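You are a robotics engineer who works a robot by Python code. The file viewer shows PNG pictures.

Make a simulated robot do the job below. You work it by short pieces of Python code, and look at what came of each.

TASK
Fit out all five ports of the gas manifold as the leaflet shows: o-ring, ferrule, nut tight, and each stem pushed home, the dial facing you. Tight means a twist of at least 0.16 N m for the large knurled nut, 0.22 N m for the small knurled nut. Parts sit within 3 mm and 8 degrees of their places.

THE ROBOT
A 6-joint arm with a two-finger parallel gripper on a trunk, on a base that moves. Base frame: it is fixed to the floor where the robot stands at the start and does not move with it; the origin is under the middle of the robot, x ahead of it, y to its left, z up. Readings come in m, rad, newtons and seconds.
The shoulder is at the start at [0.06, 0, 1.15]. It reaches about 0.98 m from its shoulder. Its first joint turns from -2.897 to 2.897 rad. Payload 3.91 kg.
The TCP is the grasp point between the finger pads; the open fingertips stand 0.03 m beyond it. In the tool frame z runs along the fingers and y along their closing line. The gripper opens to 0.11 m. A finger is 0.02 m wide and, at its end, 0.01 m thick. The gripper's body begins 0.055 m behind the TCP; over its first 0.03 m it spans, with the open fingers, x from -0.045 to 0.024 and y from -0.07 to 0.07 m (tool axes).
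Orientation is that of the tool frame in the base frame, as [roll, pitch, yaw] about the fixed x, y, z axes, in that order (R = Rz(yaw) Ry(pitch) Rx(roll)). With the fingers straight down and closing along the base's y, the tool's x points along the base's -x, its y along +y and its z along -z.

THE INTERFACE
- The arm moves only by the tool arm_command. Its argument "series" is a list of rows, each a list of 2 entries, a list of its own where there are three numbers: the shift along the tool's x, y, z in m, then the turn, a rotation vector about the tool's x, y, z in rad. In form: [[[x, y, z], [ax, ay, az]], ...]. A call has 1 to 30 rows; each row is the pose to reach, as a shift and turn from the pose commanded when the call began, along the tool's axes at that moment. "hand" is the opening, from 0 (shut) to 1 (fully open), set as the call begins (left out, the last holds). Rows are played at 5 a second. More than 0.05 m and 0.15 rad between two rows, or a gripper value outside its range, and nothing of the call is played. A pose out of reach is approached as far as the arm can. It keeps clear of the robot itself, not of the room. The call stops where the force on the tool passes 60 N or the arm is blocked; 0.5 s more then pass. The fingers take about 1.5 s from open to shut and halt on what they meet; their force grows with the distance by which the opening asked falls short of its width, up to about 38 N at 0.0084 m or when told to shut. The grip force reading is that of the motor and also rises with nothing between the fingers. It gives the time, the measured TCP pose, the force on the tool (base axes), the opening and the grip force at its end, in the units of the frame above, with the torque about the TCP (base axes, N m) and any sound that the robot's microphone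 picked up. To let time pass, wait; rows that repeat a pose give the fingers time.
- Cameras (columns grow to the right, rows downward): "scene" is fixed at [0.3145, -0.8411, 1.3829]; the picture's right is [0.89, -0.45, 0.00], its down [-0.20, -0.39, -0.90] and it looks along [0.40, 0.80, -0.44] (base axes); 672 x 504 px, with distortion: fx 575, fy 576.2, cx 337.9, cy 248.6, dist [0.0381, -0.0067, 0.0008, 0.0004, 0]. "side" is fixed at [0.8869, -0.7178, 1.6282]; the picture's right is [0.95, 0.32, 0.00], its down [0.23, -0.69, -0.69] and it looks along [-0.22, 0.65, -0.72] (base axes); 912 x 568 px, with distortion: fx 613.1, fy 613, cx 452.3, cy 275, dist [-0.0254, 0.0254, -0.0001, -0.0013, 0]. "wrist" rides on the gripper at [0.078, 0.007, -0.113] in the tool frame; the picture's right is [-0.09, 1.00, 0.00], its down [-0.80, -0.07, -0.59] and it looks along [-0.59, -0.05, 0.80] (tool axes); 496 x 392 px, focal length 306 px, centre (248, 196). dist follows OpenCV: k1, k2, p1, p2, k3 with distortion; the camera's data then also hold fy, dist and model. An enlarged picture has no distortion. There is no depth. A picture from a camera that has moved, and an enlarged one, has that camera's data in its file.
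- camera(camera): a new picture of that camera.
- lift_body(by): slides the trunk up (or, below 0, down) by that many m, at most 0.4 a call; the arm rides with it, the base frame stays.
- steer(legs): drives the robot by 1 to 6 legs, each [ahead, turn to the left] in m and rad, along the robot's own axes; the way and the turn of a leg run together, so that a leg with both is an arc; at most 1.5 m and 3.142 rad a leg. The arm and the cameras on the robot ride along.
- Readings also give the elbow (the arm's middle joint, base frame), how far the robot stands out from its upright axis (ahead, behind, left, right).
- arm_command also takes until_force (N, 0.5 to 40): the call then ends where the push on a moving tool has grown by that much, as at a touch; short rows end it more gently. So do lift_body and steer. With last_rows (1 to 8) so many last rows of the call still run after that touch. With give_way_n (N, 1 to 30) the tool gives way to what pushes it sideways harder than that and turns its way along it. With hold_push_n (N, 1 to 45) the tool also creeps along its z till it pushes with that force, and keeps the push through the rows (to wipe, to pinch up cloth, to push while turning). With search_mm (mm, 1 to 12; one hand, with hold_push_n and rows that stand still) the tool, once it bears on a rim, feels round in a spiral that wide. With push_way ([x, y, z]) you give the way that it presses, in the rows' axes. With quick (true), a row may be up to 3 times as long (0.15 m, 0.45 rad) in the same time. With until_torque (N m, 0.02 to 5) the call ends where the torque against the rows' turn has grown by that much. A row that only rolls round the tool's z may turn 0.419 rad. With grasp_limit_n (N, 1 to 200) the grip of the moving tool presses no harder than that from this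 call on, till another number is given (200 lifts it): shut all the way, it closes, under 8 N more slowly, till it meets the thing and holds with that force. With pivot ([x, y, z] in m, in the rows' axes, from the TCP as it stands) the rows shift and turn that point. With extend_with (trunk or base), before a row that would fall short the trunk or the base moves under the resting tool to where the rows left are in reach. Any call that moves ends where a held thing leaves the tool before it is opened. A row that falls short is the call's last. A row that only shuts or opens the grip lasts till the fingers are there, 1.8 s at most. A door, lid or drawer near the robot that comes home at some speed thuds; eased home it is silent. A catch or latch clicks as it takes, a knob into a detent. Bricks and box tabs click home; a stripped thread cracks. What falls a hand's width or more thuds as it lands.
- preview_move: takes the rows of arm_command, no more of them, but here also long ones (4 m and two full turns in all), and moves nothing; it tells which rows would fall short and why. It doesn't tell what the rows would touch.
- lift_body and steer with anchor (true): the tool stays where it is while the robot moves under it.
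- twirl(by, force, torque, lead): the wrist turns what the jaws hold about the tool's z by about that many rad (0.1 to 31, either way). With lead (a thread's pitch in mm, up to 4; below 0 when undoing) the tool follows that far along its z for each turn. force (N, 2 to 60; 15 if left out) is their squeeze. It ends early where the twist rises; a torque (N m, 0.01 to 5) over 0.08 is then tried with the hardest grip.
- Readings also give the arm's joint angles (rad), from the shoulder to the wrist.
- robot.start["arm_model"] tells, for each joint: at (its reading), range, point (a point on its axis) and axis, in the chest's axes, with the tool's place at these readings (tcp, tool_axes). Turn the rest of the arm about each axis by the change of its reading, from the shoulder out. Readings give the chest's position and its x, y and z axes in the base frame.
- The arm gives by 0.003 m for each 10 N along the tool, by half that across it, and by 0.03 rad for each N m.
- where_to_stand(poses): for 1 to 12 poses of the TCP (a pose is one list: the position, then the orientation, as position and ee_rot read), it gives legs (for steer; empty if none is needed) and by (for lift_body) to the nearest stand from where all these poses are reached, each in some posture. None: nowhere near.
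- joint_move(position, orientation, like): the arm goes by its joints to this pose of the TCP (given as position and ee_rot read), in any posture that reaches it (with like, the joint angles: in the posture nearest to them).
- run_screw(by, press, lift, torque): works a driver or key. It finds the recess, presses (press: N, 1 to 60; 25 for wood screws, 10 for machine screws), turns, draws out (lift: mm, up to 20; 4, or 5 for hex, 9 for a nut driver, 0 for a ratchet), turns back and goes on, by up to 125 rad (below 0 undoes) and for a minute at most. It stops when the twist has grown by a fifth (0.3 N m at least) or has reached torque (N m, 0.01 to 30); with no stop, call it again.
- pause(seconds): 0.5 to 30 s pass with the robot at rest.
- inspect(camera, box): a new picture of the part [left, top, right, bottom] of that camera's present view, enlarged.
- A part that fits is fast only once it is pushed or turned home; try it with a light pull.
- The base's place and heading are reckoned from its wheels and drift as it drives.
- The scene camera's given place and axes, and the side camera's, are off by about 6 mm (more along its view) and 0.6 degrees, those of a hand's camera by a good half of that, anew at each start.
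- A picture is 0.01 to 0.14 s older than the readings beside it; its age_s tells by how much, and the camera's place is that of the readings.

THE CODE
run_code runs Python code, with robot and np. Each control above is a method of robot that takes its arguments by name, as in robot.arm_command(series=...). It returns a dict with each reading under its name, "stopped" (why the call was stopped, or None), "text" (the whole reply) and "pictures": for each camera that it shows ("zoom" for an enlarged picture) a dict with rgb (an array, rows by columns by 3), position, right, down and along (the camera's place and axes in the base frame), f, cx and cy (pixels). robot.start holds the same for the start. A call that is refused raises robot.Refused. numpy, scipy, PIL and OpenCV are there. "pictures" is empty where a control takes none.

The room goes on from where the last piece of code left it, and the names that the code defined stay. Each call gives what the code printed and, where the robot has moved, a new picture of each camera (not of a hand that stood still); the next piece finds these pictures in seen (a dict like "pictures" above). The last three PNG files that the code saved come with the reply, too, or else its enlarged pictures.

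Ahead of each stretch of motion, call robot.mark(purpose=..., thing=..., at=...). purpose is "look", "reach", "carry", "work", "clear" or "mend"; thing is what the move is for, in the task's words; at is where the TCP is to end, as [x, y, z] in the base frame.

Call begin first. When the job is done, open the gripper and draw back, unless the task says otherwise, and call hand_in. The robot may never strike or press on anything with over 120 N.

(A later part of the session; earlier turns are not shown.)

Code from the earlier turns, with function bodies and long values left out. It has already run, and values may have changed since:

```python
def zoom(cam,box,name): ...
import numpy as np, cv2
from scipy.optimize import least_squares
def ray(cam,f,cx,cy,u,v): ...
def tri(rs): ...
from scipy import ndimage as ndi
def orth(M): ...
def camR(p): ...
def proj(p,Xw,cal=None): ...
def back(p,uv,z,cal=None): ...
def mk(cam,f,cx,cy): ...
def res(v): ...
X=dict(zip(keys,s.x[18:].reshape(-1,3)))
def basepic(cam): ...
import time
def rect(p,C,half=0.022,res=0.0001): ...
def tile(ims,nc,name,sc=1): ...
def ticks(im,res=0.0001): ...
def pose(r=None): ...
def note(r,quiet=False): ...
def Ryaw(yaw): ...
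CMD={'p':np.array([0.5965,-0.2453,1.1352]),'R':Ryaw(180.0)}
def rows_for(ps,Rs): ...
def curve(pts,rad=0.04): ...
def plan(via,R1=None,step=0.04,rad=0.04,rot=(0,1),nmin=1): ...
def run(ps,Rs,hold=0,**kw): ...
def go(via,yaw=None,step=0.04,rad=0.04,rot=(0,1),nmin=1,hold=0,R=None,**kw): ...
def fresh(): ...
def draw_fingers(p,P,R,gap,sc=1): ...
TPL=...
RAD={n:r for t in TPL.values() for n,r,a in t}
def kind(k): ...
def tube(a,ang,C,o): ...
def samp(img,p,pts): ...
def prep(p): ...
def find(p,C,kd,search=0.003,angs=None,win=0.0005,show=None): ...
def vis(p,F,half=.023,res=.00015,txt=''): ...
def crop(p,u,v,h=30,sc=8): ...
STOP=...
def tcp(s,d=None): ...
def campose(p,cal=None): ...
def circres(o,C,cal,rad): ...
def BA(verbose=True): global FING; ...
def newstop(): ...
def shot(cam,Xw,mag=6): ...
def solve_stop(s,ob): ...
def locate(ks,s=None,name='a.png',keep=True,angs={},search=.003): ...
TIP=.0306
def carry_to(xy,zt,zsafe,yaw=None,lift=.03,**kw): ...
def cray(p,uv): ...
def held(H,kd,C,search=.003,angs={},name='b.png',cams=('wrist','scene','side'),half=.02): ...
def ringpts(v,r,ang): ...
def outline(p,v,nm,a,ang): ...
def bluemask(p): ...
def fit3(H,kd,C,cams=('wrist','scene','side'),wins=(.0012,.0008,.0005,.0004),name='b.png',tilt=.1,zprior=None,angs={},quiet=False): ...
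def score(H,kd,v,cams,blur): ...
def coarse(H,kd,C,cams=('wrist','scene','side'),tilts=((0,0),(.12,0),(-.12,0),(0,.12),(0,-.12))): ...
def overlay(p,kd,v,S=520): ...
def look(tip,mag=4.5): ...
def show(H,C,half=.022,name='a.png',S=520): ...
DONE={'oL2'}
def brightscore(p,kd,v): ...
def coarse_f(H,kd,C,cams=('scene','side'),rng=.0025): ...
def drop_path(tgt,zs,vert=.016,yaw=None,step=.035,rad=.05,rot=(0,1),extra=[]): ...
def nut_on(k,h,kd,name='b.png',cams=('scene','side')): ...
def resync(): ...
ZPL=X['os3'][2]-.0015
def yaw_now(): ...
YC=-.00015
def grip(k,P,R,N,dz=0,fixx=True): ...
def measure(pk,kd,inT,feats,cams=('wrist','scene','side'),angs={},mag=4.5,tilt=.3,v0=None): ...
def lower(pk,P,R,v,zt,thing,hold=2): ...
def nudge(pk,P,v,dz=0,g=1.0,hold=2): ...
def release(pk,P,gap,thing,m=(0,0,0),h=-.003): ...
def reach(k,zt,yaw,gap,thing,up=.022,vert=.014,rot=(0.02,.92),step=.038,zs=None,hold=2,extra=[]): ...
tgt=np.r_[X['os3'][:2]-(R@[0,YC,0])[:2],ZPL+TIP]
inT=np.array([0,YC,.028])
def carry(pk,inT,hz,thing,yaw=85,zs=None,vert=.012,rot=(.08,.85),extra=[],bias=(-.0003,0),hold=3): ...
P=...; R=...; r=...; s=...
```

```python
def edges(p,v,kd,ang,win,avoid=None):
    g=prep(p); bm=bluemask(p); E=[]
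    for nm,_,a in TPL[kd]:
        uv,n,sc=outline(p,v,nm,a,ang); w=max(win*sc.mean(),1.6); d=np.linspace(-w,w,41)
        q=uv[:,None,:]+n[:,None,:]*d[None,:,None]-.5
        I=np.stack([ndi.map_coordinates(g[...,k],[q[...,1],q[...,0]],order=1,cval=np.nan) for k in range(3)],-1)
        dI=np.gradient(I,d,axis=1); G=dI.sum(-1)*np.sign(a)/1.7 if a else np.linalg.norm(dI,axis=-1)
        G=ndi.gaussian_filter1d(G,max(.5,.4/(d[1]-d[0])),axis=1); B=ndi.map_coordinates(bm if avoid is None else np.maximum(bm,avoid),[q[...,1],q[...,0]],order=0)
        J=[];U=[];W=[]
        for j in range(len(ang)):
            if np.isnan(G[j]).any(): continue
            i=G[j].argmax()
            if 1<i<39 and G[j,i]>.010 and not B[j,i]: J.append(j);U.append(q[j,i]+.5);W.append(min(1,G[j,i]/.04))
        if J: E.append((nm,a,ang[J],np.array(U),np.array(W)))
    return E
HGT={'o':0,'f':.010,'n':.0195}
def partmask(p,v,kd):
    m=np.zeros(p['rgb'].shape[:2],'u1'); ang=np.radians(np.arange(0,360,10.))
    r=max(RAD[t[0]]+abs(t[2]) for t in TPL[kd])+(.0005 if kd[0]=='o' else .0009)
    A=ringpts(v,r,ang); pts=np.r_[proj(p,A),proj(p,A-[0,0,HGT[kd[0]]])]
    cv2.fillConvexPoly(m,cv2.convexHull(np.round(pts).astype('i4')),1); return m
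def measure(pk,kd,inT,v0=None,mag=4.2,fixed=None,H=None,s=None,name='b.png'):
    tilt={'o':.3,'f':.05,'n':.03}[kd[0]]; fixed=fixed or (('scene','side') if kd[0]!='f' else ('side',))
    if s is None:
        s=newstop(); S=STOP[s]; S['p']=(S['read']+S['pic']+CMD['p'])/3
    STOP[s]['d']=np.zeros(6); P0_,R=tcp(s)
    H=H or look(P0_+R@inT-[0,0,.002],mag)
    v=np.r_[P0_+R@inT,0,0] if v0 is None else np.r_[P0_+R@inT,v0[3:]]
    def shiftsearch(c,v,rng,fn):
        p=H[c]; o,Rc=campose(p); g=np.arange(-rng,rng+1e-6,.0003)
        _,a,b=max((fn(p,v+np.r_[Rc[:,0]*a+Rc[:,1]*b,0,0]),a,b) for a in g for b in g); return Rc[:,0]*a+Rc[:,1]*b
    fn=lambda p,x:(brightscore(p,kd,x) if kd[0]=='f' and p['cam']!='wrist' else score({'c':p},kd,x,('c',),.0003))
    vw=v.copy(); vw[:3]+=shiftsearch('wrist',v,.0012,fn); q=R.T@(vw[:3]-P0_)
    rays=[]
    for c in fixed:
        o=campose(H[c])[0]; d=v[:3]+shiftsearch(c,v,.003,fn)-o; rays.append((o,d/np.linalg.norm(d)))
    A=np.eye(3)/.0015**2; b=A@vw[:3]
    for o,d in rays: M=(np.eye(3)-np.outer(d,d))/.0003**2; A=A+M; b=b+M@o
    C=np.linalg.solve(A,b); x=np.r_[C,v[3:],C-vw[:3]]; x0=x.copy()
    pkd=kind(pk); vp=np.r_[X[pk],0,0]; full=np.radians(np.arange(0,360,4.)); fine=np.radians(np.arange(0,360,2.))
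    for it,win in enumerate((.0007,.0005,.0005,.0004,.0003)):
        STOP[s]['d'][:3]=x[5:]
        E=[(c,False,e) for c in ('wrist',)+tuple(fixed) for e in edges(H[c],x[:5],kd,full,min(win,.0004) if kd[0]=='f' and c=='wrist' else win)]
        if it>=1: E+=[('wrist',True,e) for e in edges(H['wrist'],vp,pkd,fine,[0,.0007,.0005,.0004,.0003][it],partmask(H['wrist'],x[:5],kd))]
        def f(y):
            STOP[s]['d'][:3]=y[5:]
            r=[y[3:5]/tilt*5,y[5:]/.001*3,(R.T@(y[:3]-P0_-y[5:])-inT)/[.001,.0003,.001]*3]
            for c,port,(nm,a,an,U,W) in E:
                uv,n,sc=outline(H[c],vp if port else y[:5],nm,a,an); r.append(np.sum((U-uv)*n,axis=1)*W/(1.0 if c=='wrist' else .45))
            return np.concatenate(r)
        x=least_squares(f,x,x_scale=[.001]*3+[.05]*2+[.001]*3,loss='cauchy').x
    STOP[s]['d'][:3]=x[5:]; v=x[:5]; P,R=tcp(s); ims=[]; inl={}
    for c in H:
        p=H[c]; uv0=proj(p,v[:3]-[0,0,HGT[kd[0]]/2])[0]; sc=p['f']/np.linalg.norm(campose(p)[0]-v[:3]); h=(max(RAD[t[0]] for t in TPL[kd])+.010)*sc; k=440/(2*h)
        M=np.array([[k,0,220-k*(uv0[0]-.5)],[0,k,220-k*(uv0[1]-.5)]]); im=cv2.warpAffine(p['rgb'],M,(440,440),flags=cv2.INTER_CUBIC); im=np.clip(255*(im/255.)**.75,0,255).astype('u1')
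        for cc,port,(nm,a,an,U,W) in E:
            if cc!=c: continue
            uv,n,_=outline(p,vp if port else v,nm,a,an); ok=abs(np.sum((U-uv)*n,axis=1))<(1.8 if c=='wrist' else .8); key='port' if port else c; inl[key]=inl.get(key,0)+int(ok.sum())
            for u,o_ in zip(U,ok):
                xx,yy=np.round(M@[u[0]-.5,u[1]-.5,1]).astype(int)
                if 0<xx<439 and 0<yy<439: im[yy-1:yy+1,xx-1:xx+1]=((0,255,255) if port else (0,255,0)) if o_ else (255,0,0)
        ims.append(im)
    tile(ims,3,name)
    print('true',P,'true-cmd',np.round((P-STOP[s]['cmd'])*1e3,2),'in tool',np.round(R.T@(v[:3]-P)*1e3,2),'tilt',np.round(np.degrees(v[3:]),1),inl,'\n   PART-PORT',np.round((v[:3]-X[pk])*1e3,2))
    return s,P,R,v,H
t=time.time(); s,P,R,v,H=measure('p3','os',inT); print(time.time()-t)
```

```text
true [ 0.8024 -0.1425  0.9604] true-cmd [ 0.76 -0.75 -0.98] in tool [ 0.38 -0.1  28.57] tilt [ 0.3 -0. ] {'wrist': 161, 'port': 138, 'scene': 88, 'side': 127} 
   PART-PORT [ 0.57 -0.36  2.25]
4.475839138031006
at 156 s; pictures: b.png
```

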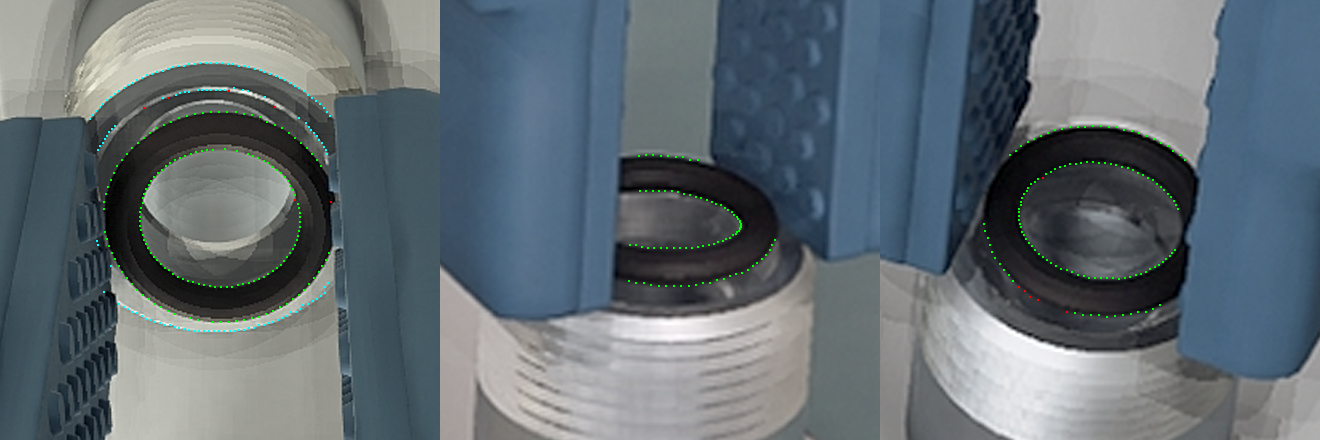

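```python
r=nudge('p3',P,v,g=.55,hold=1)
H=release('p3',CMD['p'].copy(),.033,'small o-ring')
```

```text
nudge [-0.31  0.2   0.  ]
t 156.0 pos [0.8025, -0.1427, 0.9598] rot [3.14, -0.001, 1.483] F [0.6, -0.4, 0.0] T [0.03, 0.03, -0.05] gap 0.0179 grip 8.2 stop None
   cmd [ 0.8021 -0.1423  0.9604] meas-cmd mm [ 0.4 -0.4 -0.6]
t 157.0 pos [0.8027, -0.1412, 0.9613] rot [-3.141, -0.001, 1.483] F [-0.2, 0.7, 0.6] T [-0.03, 0.01, -0.01] gap 0.0331 grip 0.0 stop None
   cmd [ 0.8021 -0.1423  0.9604] meas-cmd mm [0.6 1.1 0.9]
at 157 s; pictures: scene, wrist, side, a.png
```

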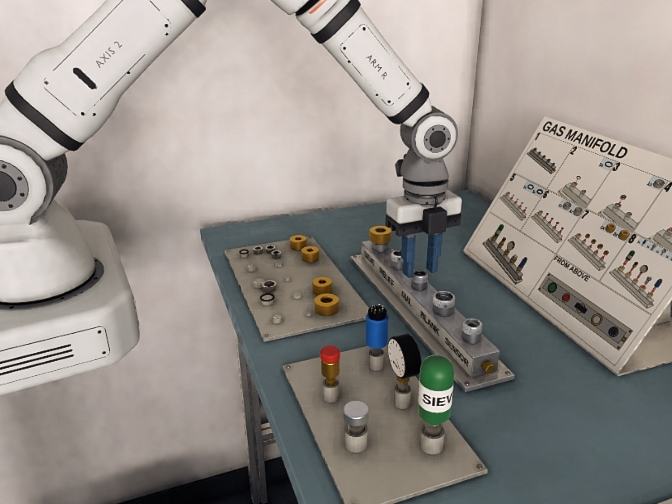

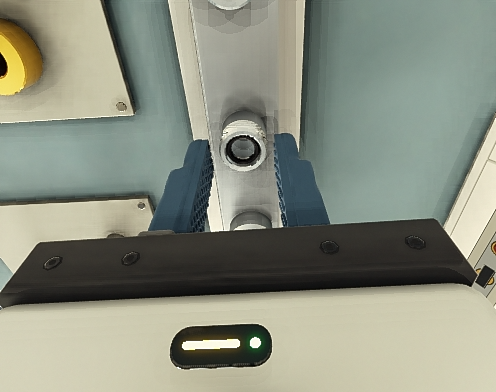

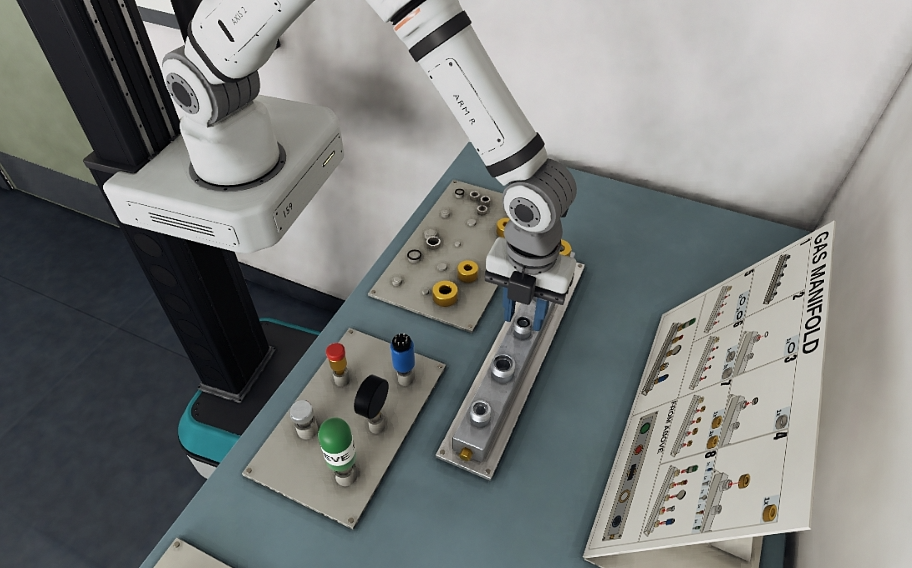

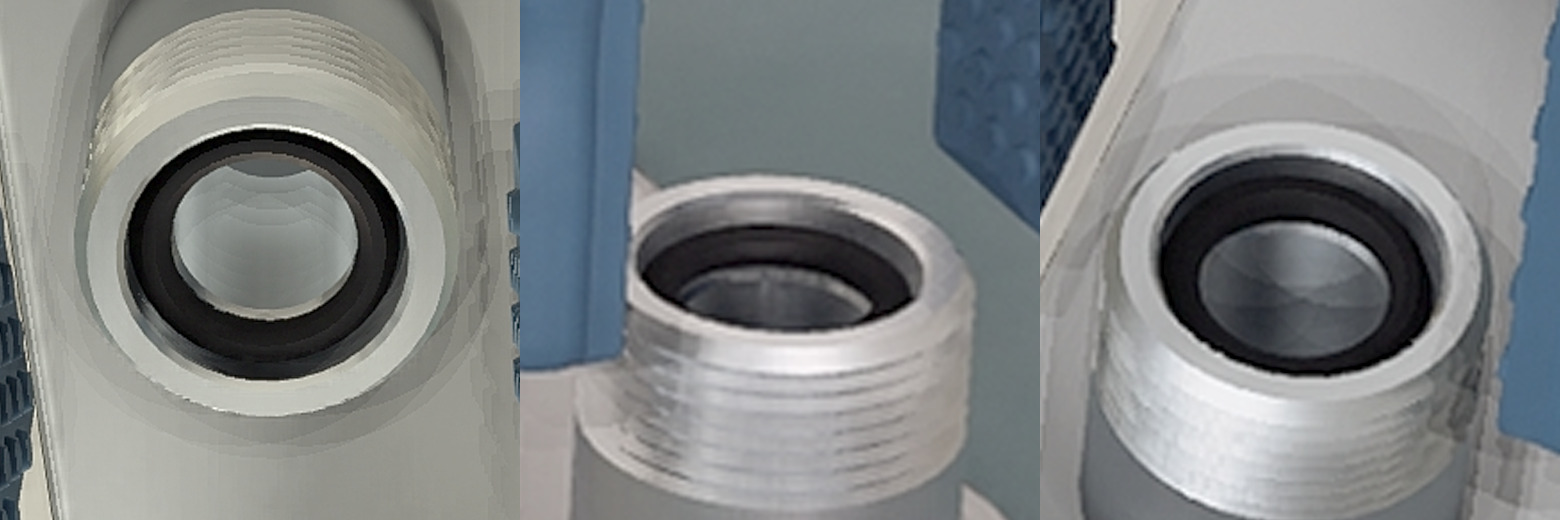

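```python
CMD['p']+=[-.0003,.0002,0]
r=reach('oL1',X['oL1'][2]+.0290,85,None,'large o-ring',up=.025)
s=locate(['oL1','fL2','ns3'],keep=False)
P,R=tcp(s); print('in tool',R.T@(X['oL1']-P)*1e3)
```

```text
t 160.3 pos [0.5787, -0.0105, 0.9037] rot [3.14, -0.001, 1.481] F [-0.6, 0.5, -0.1] T [-0.01, 0.0, 0.02] gap 0.0331 grip 0.1 stop None
   cmd [ 0.5778 -0.0104  0.904 ] meas-cmd mm [ 0.9 -0.1 -0.3]
stop 30 true [ 0.5778 -0.011   0.9042] cost 6.2 true-cmd [-0.04 -0.68  0.25] true-read [-0.9 -0.5  0.5] true-pic [-1.3  0.   1. ] rot-cmd mrad [ 1.  -1.2 -1.1]
in tool [ 0.6539 -0.0476 29.2518]
at 160 s; pictures: scene, wrist, side, a.png
```

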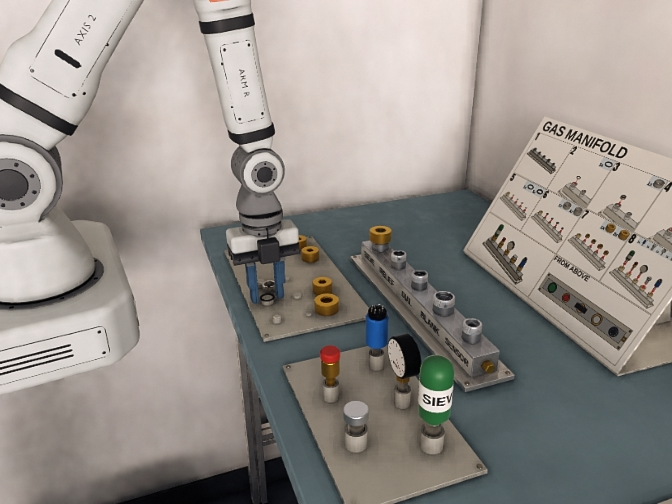

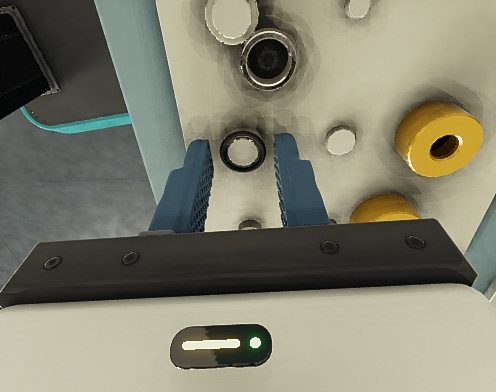

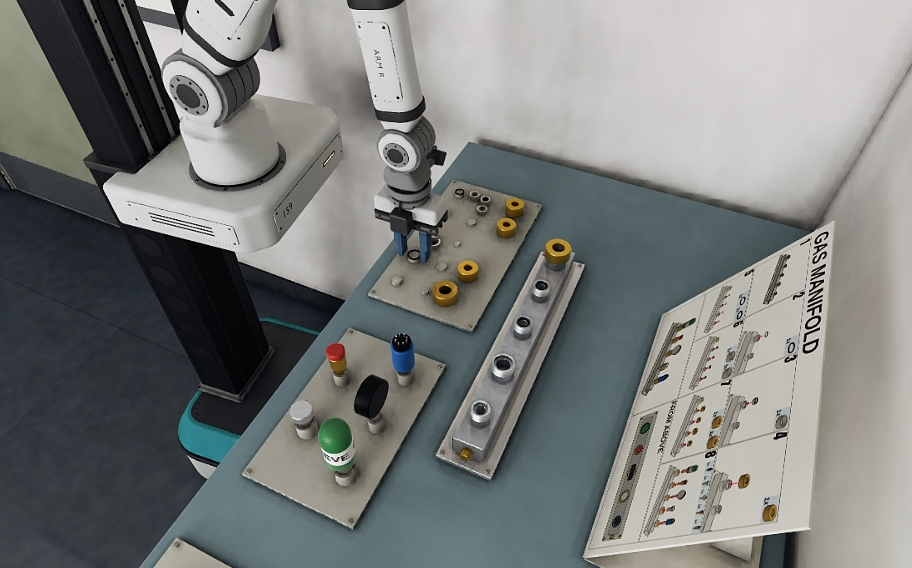

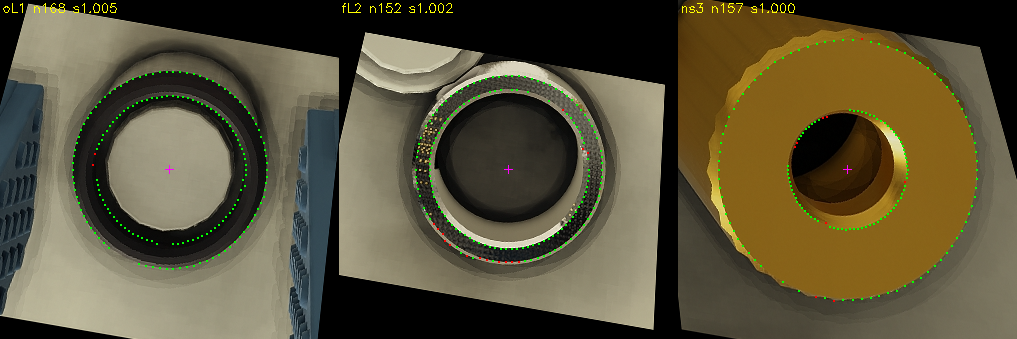

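```python
def grip(k,P,R,N,dz=0):
    Pf=CMD['p']+.6*(P-CMD['p']); CMD['p']=Pf.copy(); q=R.T@(X[k]-Pf); m=R@np.array([q[0],q[1]-YC,0])+[0,0,dz]
    r=run([Pf+m],[CMD['R']],hand=0.0,grasp_limit_n=N)
    q=R.T@(X[k]-Pf-m); q[1]=YC; DONE.add(k); return q,r
inT,r=grip('oL1',P,R,6,dz=-.0003); inT[2]-=.0008
if r['finger_gap']>.022:
    r=carry('p4',inT,TIP+.0012,'large o-ring to BLANK port',bias=(-.0005,.0002))
    s,P,R,v,H=measure('p4','oL',inT)
```

```text
t 161.5 pos [0.5768, -0.01, 0.9056] rot [3.14, -0.001, 1.481] F [-0.4, -0.1, -0.9] T [0.0, -0.02, -0.04] gap 0.0247 grip 4.6 stop None
   cmd [ 0.5779 -0.0104  0.9038] meas-cmd mm [-1.1  0.4  1.8]
t 165.8 pos [0.7936, -0.2204, 0.9627] rot [-3.141, -0.001, 1.481] F [-0.5, 1.2, -0.8] T [-0.01, 0.01, 0.02] gap 0.0247 grip 5.3 stop None
   cmd [ 0.7926 -0.2211  0.9614] meas-cmd mm [1.  0.7 1.3]
true [ 0.7927 -0.2204  0.9622] true-cmd [0.09 0.72 0.85] in tool [ 0.74 -0.15 29.4 ] tilt [-0.1 -0.2] {'wrist': 148, 'port': 162, 'scene': 88, 'side': 117} 
   PART-PORT [-0.33  1.68  3.25]
at 166 s; pictures: scene, wrist, side, b.png
```

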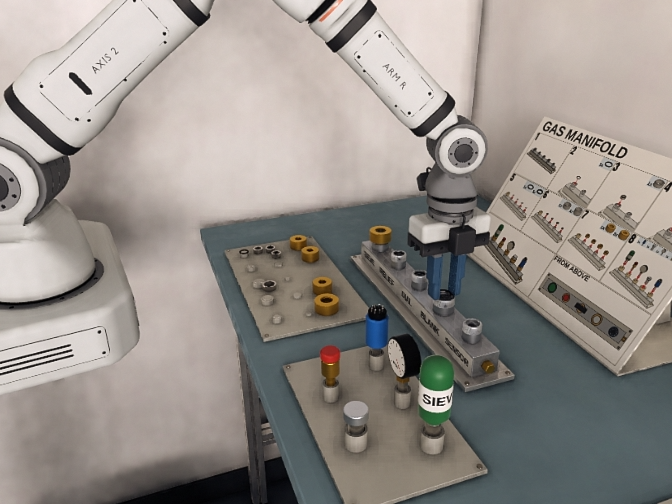

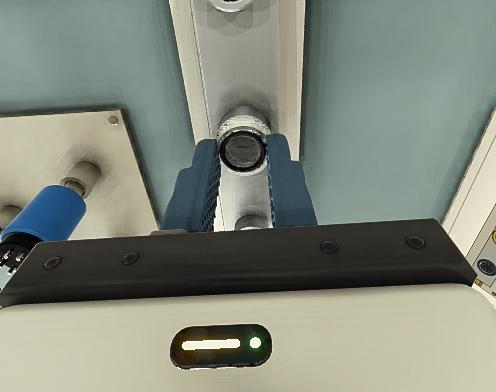

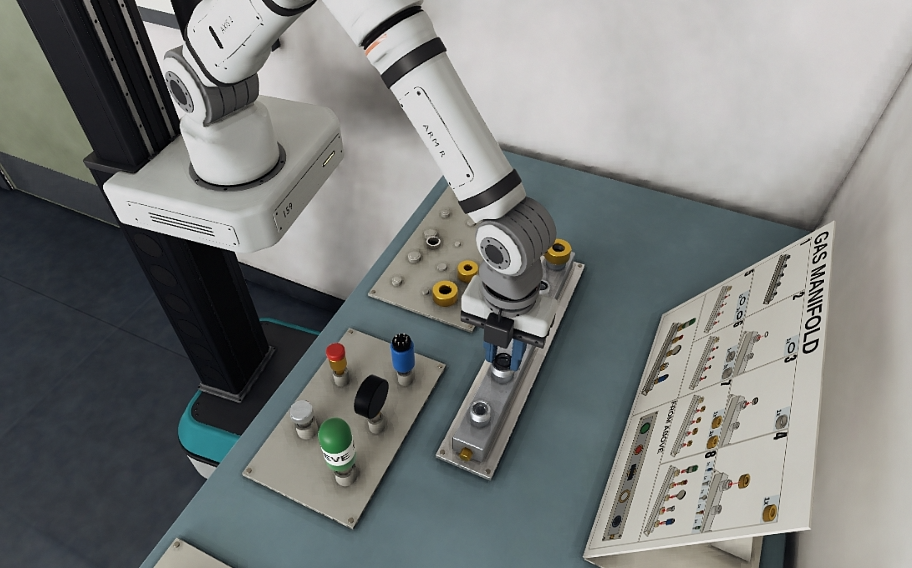

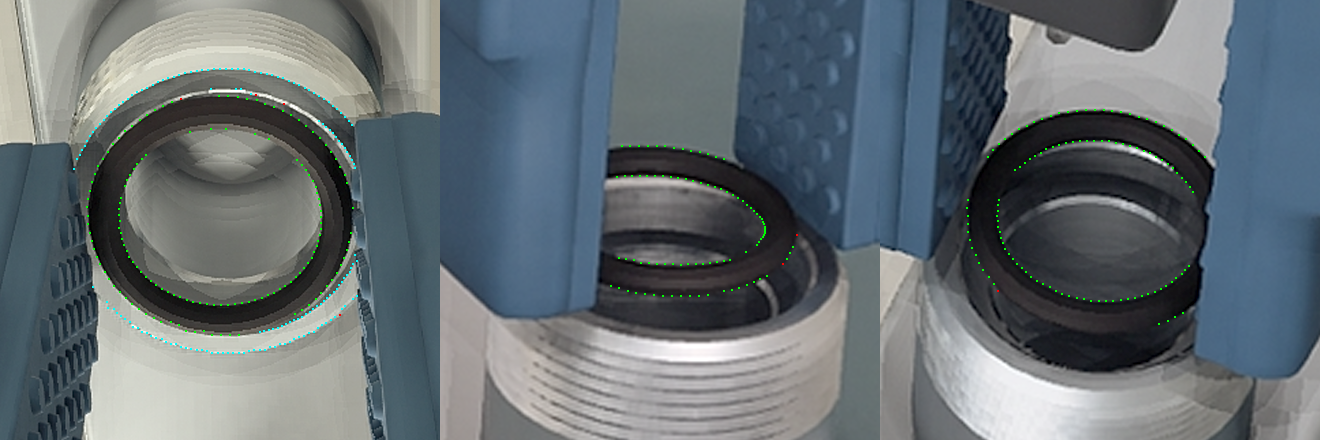

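```python
def trim(pk,P,v,zt=None,k=.6,hold=2):
    e=P-CMD['p']; Pf=CMD['p']+k*e; CMD['p']=Pf.copy(); d=X[pk]-v[:3]
    tgt=np.r_[P[:2]+d[:2],Pf[2] if zt is None else zt]; print('trim',np.round((tgt-Pf)*1e3,2))
    return run([tgt],[CMD['R']],hold=hold)
inT=R.T@(v[:3]-P)
r=trim('p4',P,v,X['p4'][2]+TIP+.0003)
s,P,R,v,H=measure('p4','oL',inT,v)
```

```text
trim [ 0.37 -1.4  -1.41]
t 166.5 pos [0.7917, -0.2216, 0.9606] rot [-3.141, -0.001, 1.481] F [0.0, 0.3, -0.1] T [-0.02, 0.02, -0.01] gap 0.0247 grip 5.1 stop None
   cmd [ 0.7931 -0.2221  0.9605] meas-cmd mm [-1.4  0.5  0.1]
true [ 0.7924 -0.2214  0.9608] true-cmd [-0.62  0.72  0.31] in tool [ 0.82 -0.13 29.36] tilt [-0.2 -0.1] {'wrist': 145, 'port': 190, 'scene': 81, 'side': 104} 
   PART-PORT [-0.6   0.79  1.85]
at 167 s; pictures: scene, wrist, side, b.png
```

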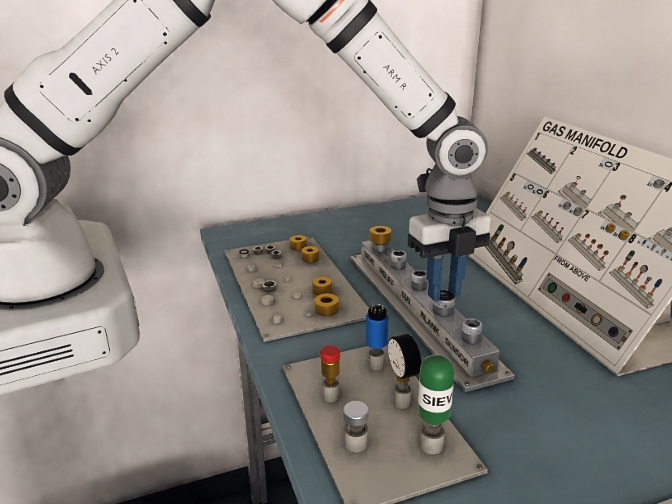

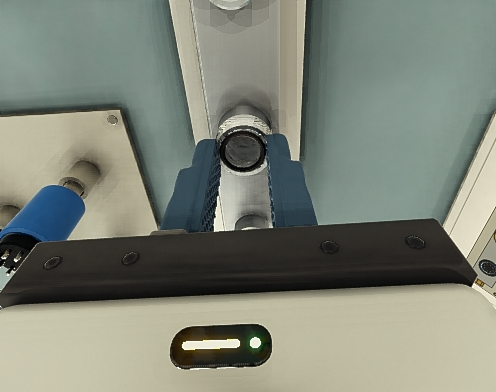

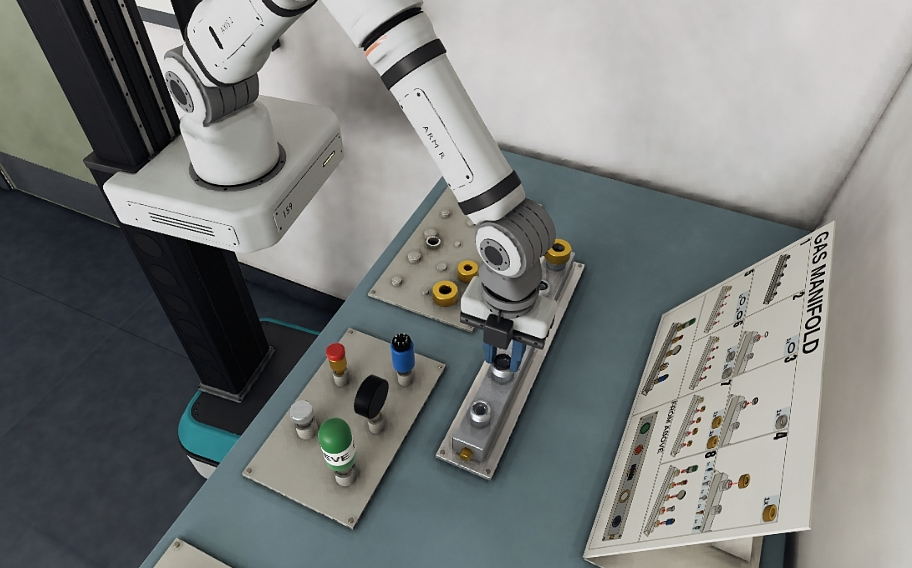

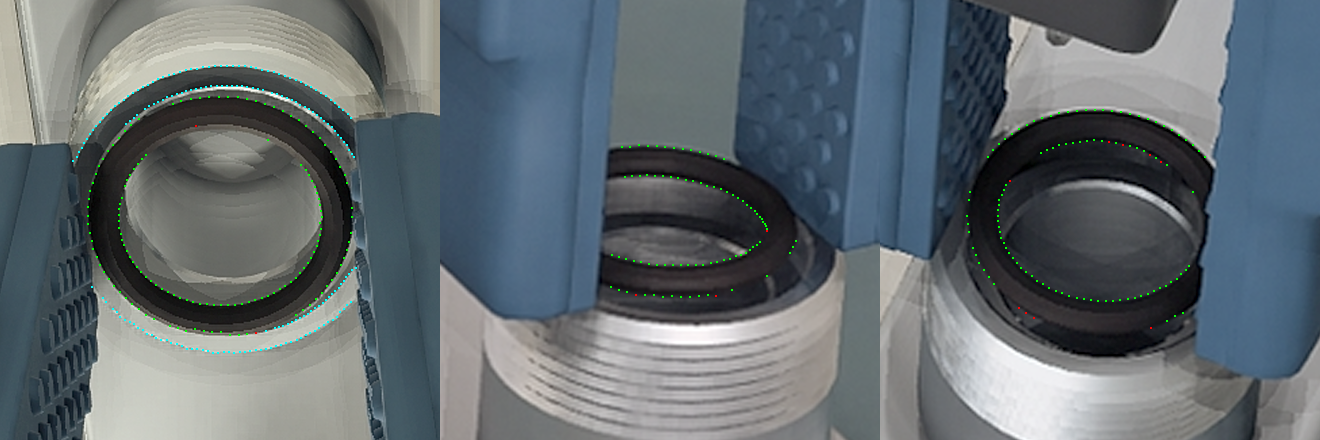

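```python
r=trim('p4',P,v,X['p4'][2]+TIP+.0001,k=.8)
s,P,R,v,H=measure('p4','oL',inT,v)
if np.linalg.norm((v[:3]-X['p4'])[:2])<.00075:
    H=release('p4',CMD['p'].copy(),.0315,'large o-ring')
```

```text
trim [ 0.48 -0.65 -0.44]
t 167.2 pos [0.7947, -0.2218, 0.9604] rot [-3.141, -0.001, 1.481] F [0.8, -0.3, -0.1] T [0.0, 0.01, 0.0] gap 0.0247 grip 5.0 stop None
   cmd [ 0.793  -0.2222  0.9603] meas-cmd mm [1.7 0.4 0.1]
true [ 0.7935 -0.2219  0.9606] true-cmd [0.49 0.32 0.33] in tool [ 0.83 -0.12 29.28] tilt [-0.2 -0.2] {'wrist': 148, 'port': 197, 'scene': 80, 'side': 100} 
   PART-PORT [0.49 0.33 1.75]
t 168.0 pos [0.7926, -0.2225, 0.9611] rot [-3.141, -0.001, 1.481] F [0.5, -0.5, -0.9] T [-0.02, 0.01, -0.02] gap 0.0318 grip 0.0 stop None
   cmd [ 0.793  -0.2222  0.9603] meas-cmd mm [-0.4 -0.3  0.8]
at 168 s; pictures: scene, wrist, side, b.png, a.png
```

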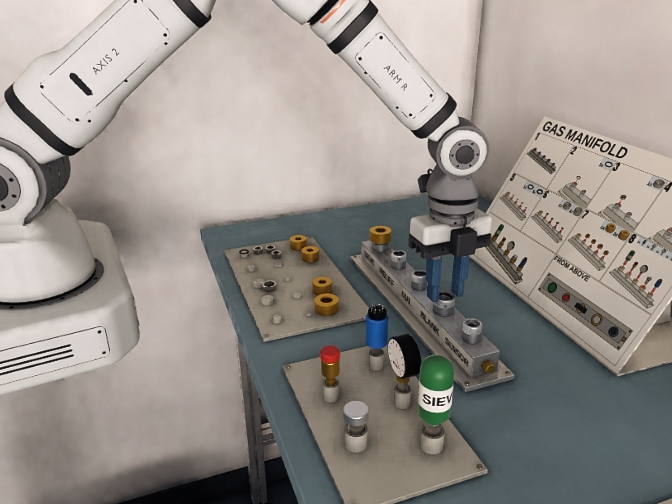

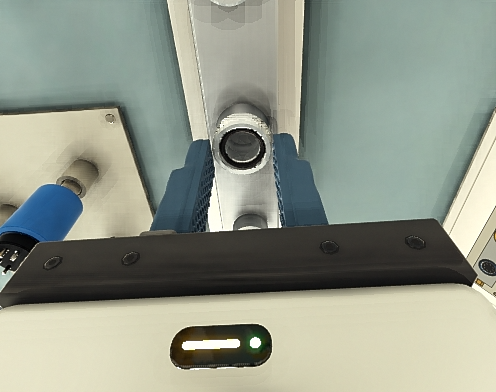

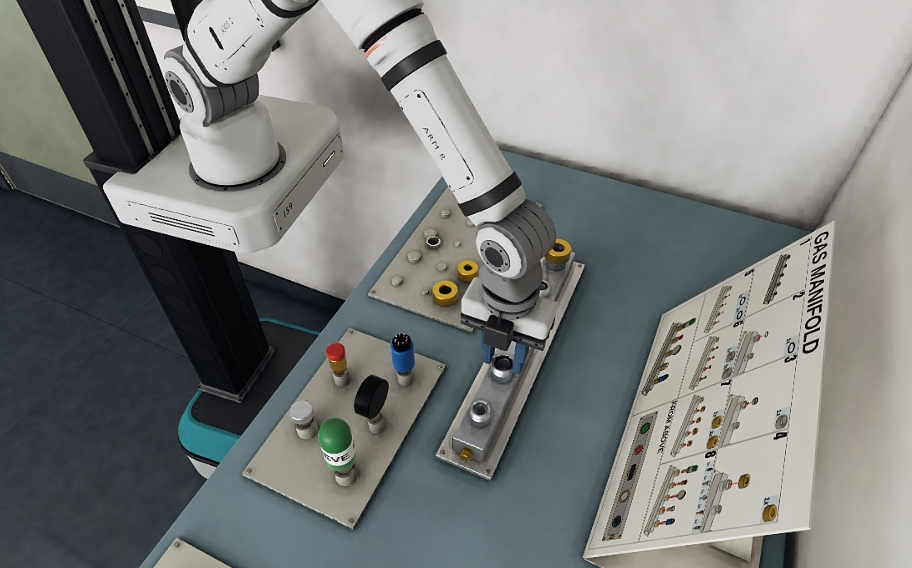

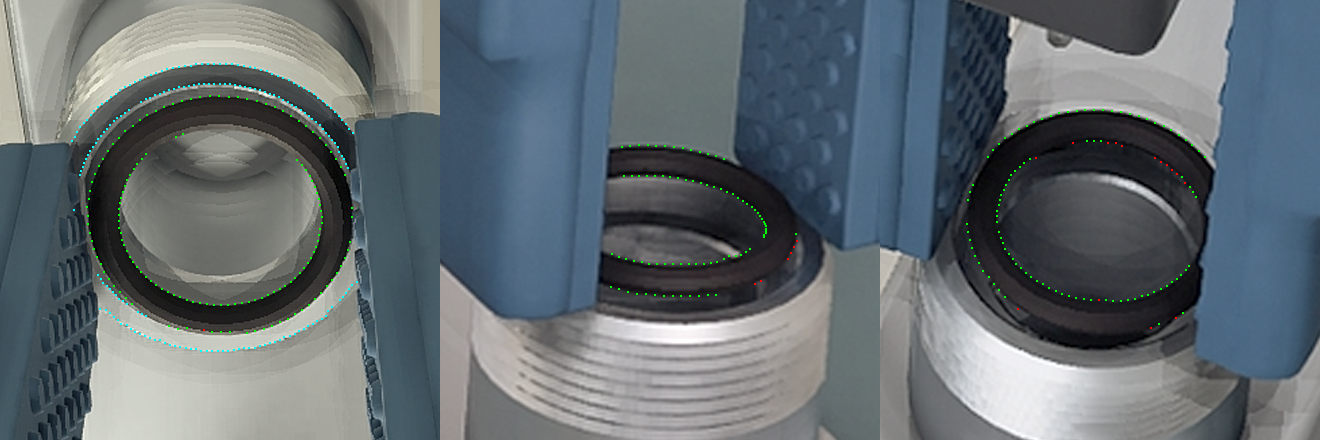

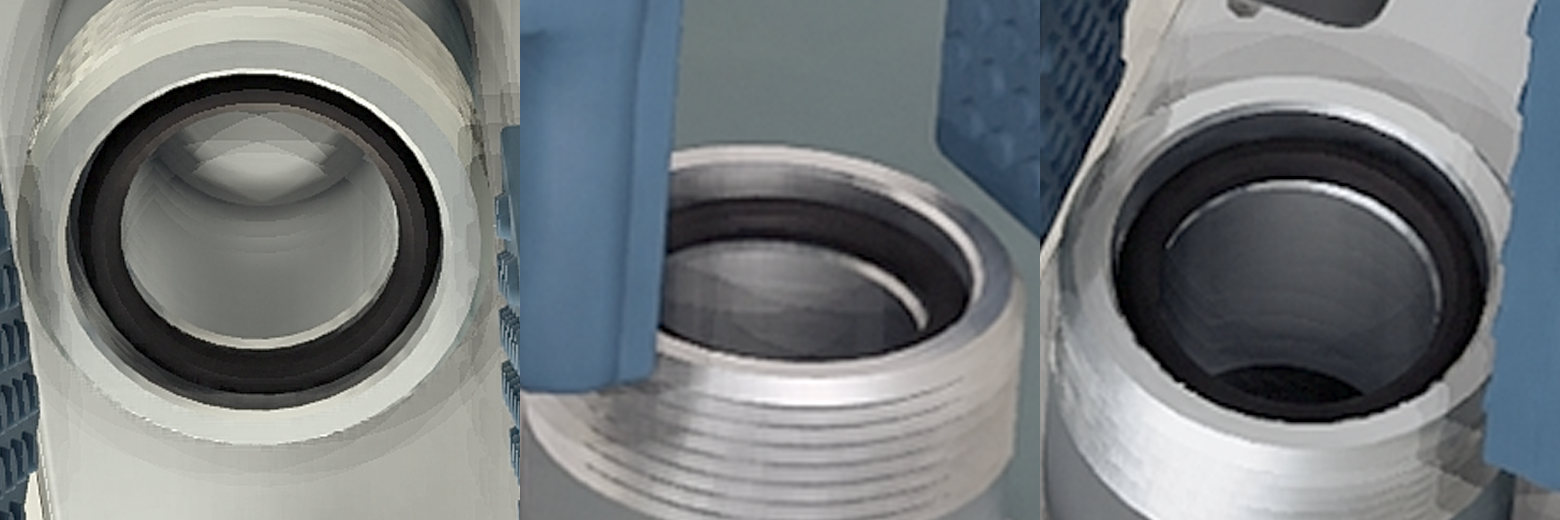

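```python
r=reach('os1',X['os1'][2]+.0288,148,.0265,'small o-ring',up=.035,step=.045)
s=locate(['os1','fs1','fs2'],keep=False)
P,R=tcp(s); print('in tool',R.T@(X['os1']-P)*1e3)
```

```text
t 172.1 pos [0.5997, 0.1801, 0.9043] rot [-3.14, 0.002, 2.584] F [-0.2, -0.2, 0.2] T [-0.02, 0.04, 0.0] gap 0.0257 grip 0.1 stop None
   cmd [0.5989 0.1805 0.9037] meas-cmd mm [ 0.8 -0.4  0.6]
stop 35 true [0.5988 0.1811 0.9039] cost 14.8 true-cmd [-0.1   0.58  0.27] true-read [-0.9  1.  -0.4] true-pic [0.4 1.9 0.2] rot-cmd mrad [-2.  -1.2 -1.2]
in tool [-0.3295 -0.4116 29.0669]
at 172 s; pictures: scene, wrist, side, a.png
```

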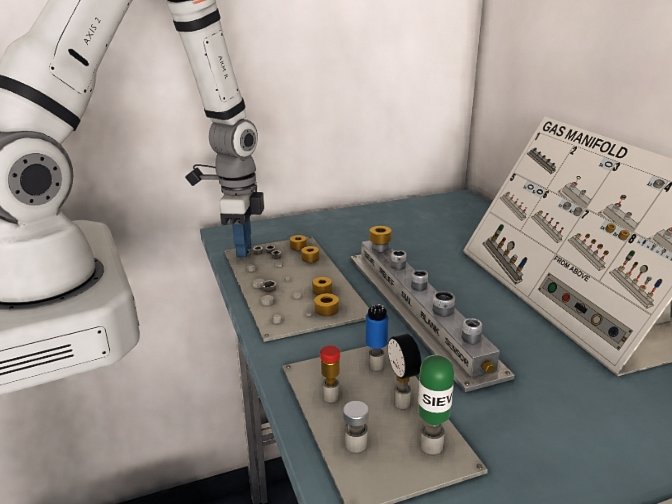

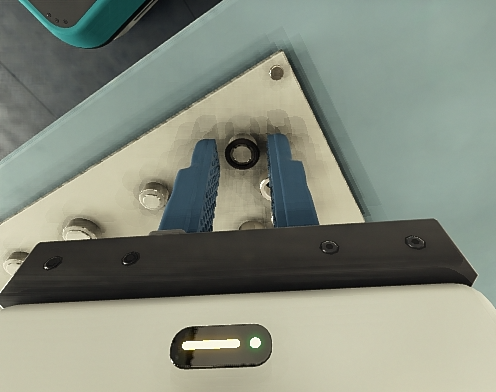

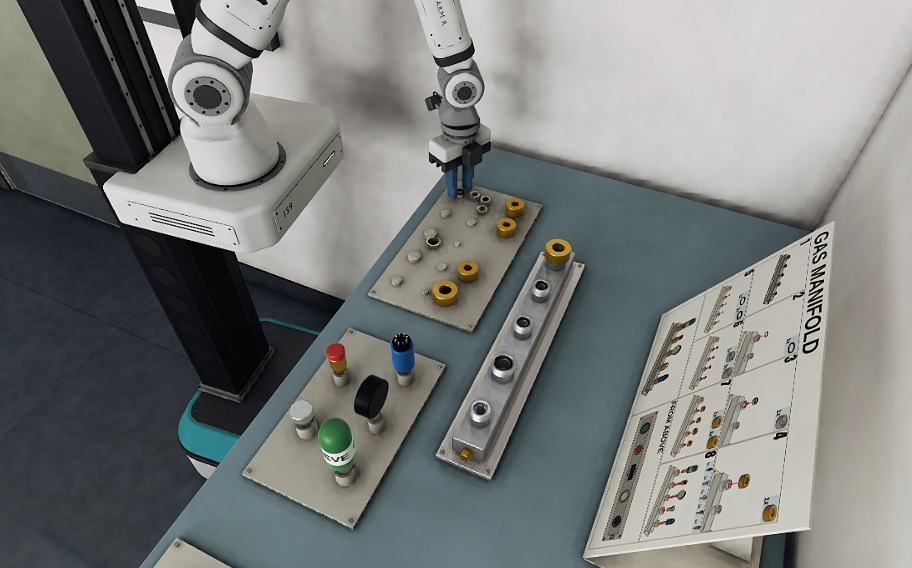

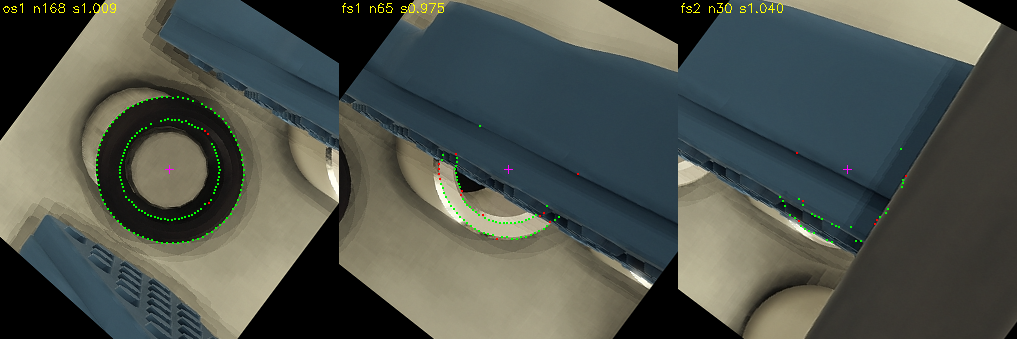

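```python
def carry(pk,inT,hz,thing,yaw=85,zs=None,vert=.012,rot=(.08,.85),extra=[],bias=(-.0003,0),hold=3,step=.042):
    c=X[pk]; off=-(Ryaw(yaw)@inT); tgt=np.array([c[0]+off[0]+bias[0],c[1]+off[1]+bias[1],c[2]+hz])
    robot.mark(purpose='carry',thing=thing,at=tgt.tolist())
    a=CMD['p']; top=tgt+[0,0,vert]; zs=zs or top[2]+.018
    ps,Rs=plan([[a[0],a[1],zs-.005]]+extra+[[tgt[0],tgt[1],zs],top],Ryaw(yaw),step,.04,rot)
    n=max(3,int(np.ceil(vert/.003))); t=np.arange(1,n+1)/n; w=1-(1-t)**1.7
    assert len(ps)+n+hold<=30
    return run(list(ps)+[top+(tgt-top)*x for x in w],list(Rs)+[Rs[-1]]*n,hold=hold)
inT,r=grip('os1',P,R,6,dz=-.0003)
if r['finger_gap']>.016:
    r=carry('p5',inT,TIP+.0008,'small o-ring to SENSOR port',bias=(-.0003,-.0004))
    s,P,R,v,H=measure('p5','os',inT)
```

```text
t 173.1 pos [0.5979, 0.1804, 0.9038] rot [-3.14, 0.002, 2.584] F [0.8, -0.1, -0.6] T [0.02, 0.0, 0.01] gap 0.0182 grip 8.1 stop None
   cmd [0.599  0.1807 0.9035] meas-cmd mm [-1.1 -0.3  0.3]
t 178.4 pos [0.7827, -0.2999, 0.9625] rot [3.137, 0.0, 1.49] F [-0.6, 0.4, 0.2] T [0.01, -0.03, 0.04] gap 0.0181 grip 7.8 stop None
   cmd [ 0.784  -0.3013  0.9609] meas-cmd mm [-1.3  1.4  1.6]
true [ 0.7844 -0.3016  0.9618] true-cmd [ 0.31 -0.32  0.83] in tool [ 0.07 -0.1  26.47] tilt [-0.8 -6.3] {'wrist': 142, 'port': 88, 'scene': 69, 'side': 98} 
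   PART-PORT [ 0.14 -0.66  5.75]
at 178 s; pictures: scene, wrist, side, b.png
```

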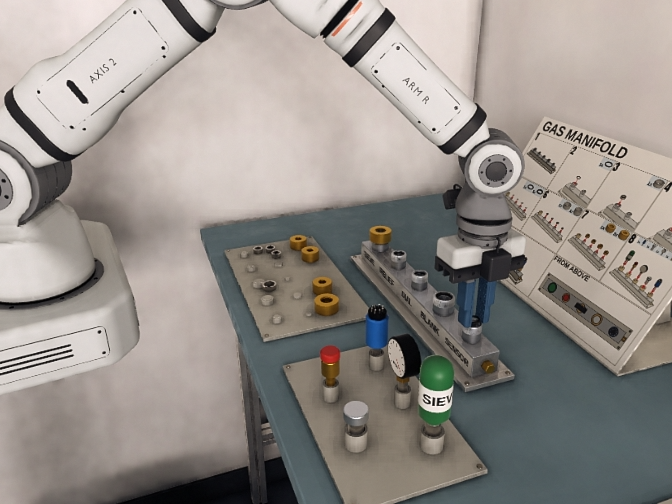

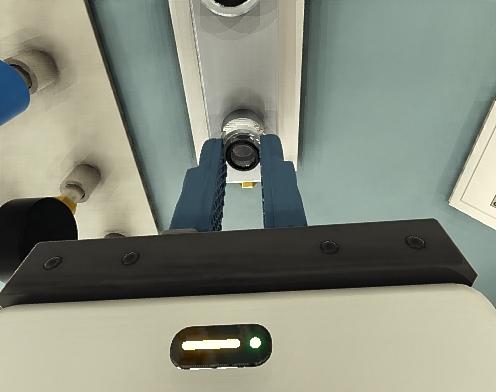

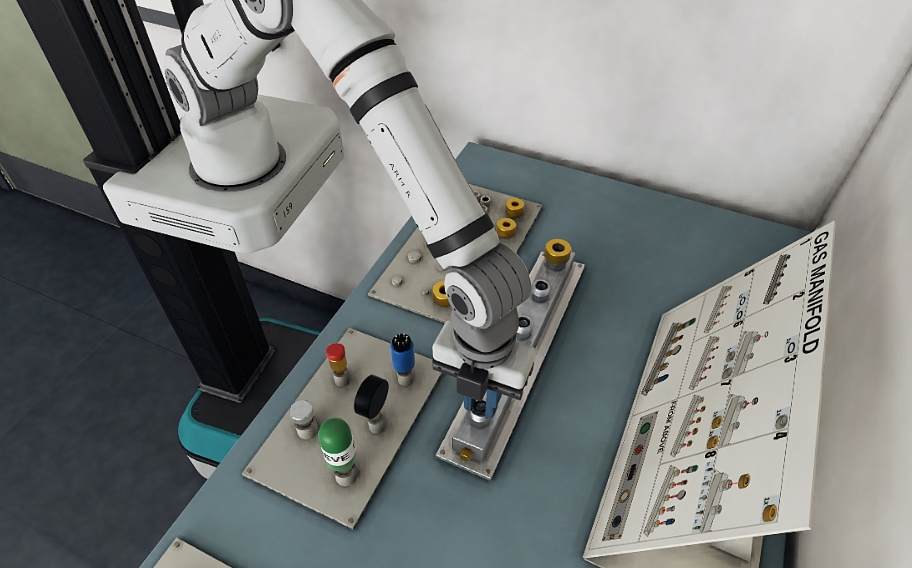

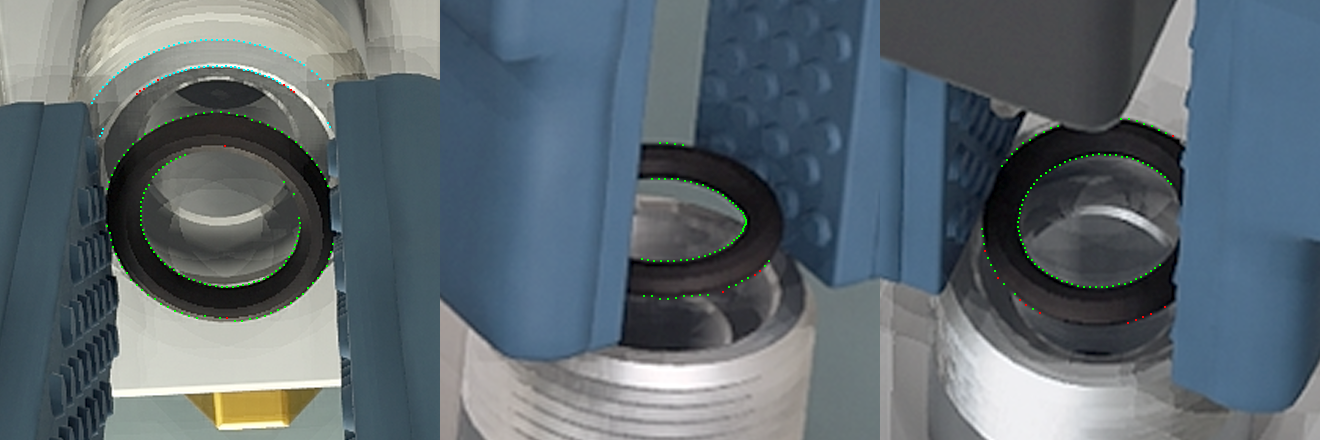

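```python
inT=R.T@(v[:3]-P)
r=trim('p5',P,v,X['p5'][2]+TIP-.0001,k=.7)
s,P,R,v,H=measure('p5','os',inT,v)
if np.linalg.norm((v[:3]-X['p5'])[:2])<.00065:
    H=release('p5',CMD['p'].copy(),.0265,'small o-ring')
```

```text
trim [-0.05  0.56 -1.48]
t 179.1 pos [0.7853, -0.3009, 0.9608] rot [3.137, 0.0, 1.49] F [-0.4, 0.5, 0.6] T [-0.03, -0.01, 0.02] gap 0.0181 grip 8.0 stop None
   cmd [ 0.7842 -0.3009  0.96  ] meas-cmd mm [1.1 0.  0.8]
true [ 0.785  -0.3007  0.9601] true-cmd [0.83 0.23 0.09] in tool [ 0.01 -0.1  26.54] tilt [-0.7 -6.2] {'wrist': 150, 'port': 102, 'scene': 66, 'side': 105} 
   PART-PORT [0.81 0.19 4.05]
at 179 s; pictures: scene, wrist, side, b.png
```

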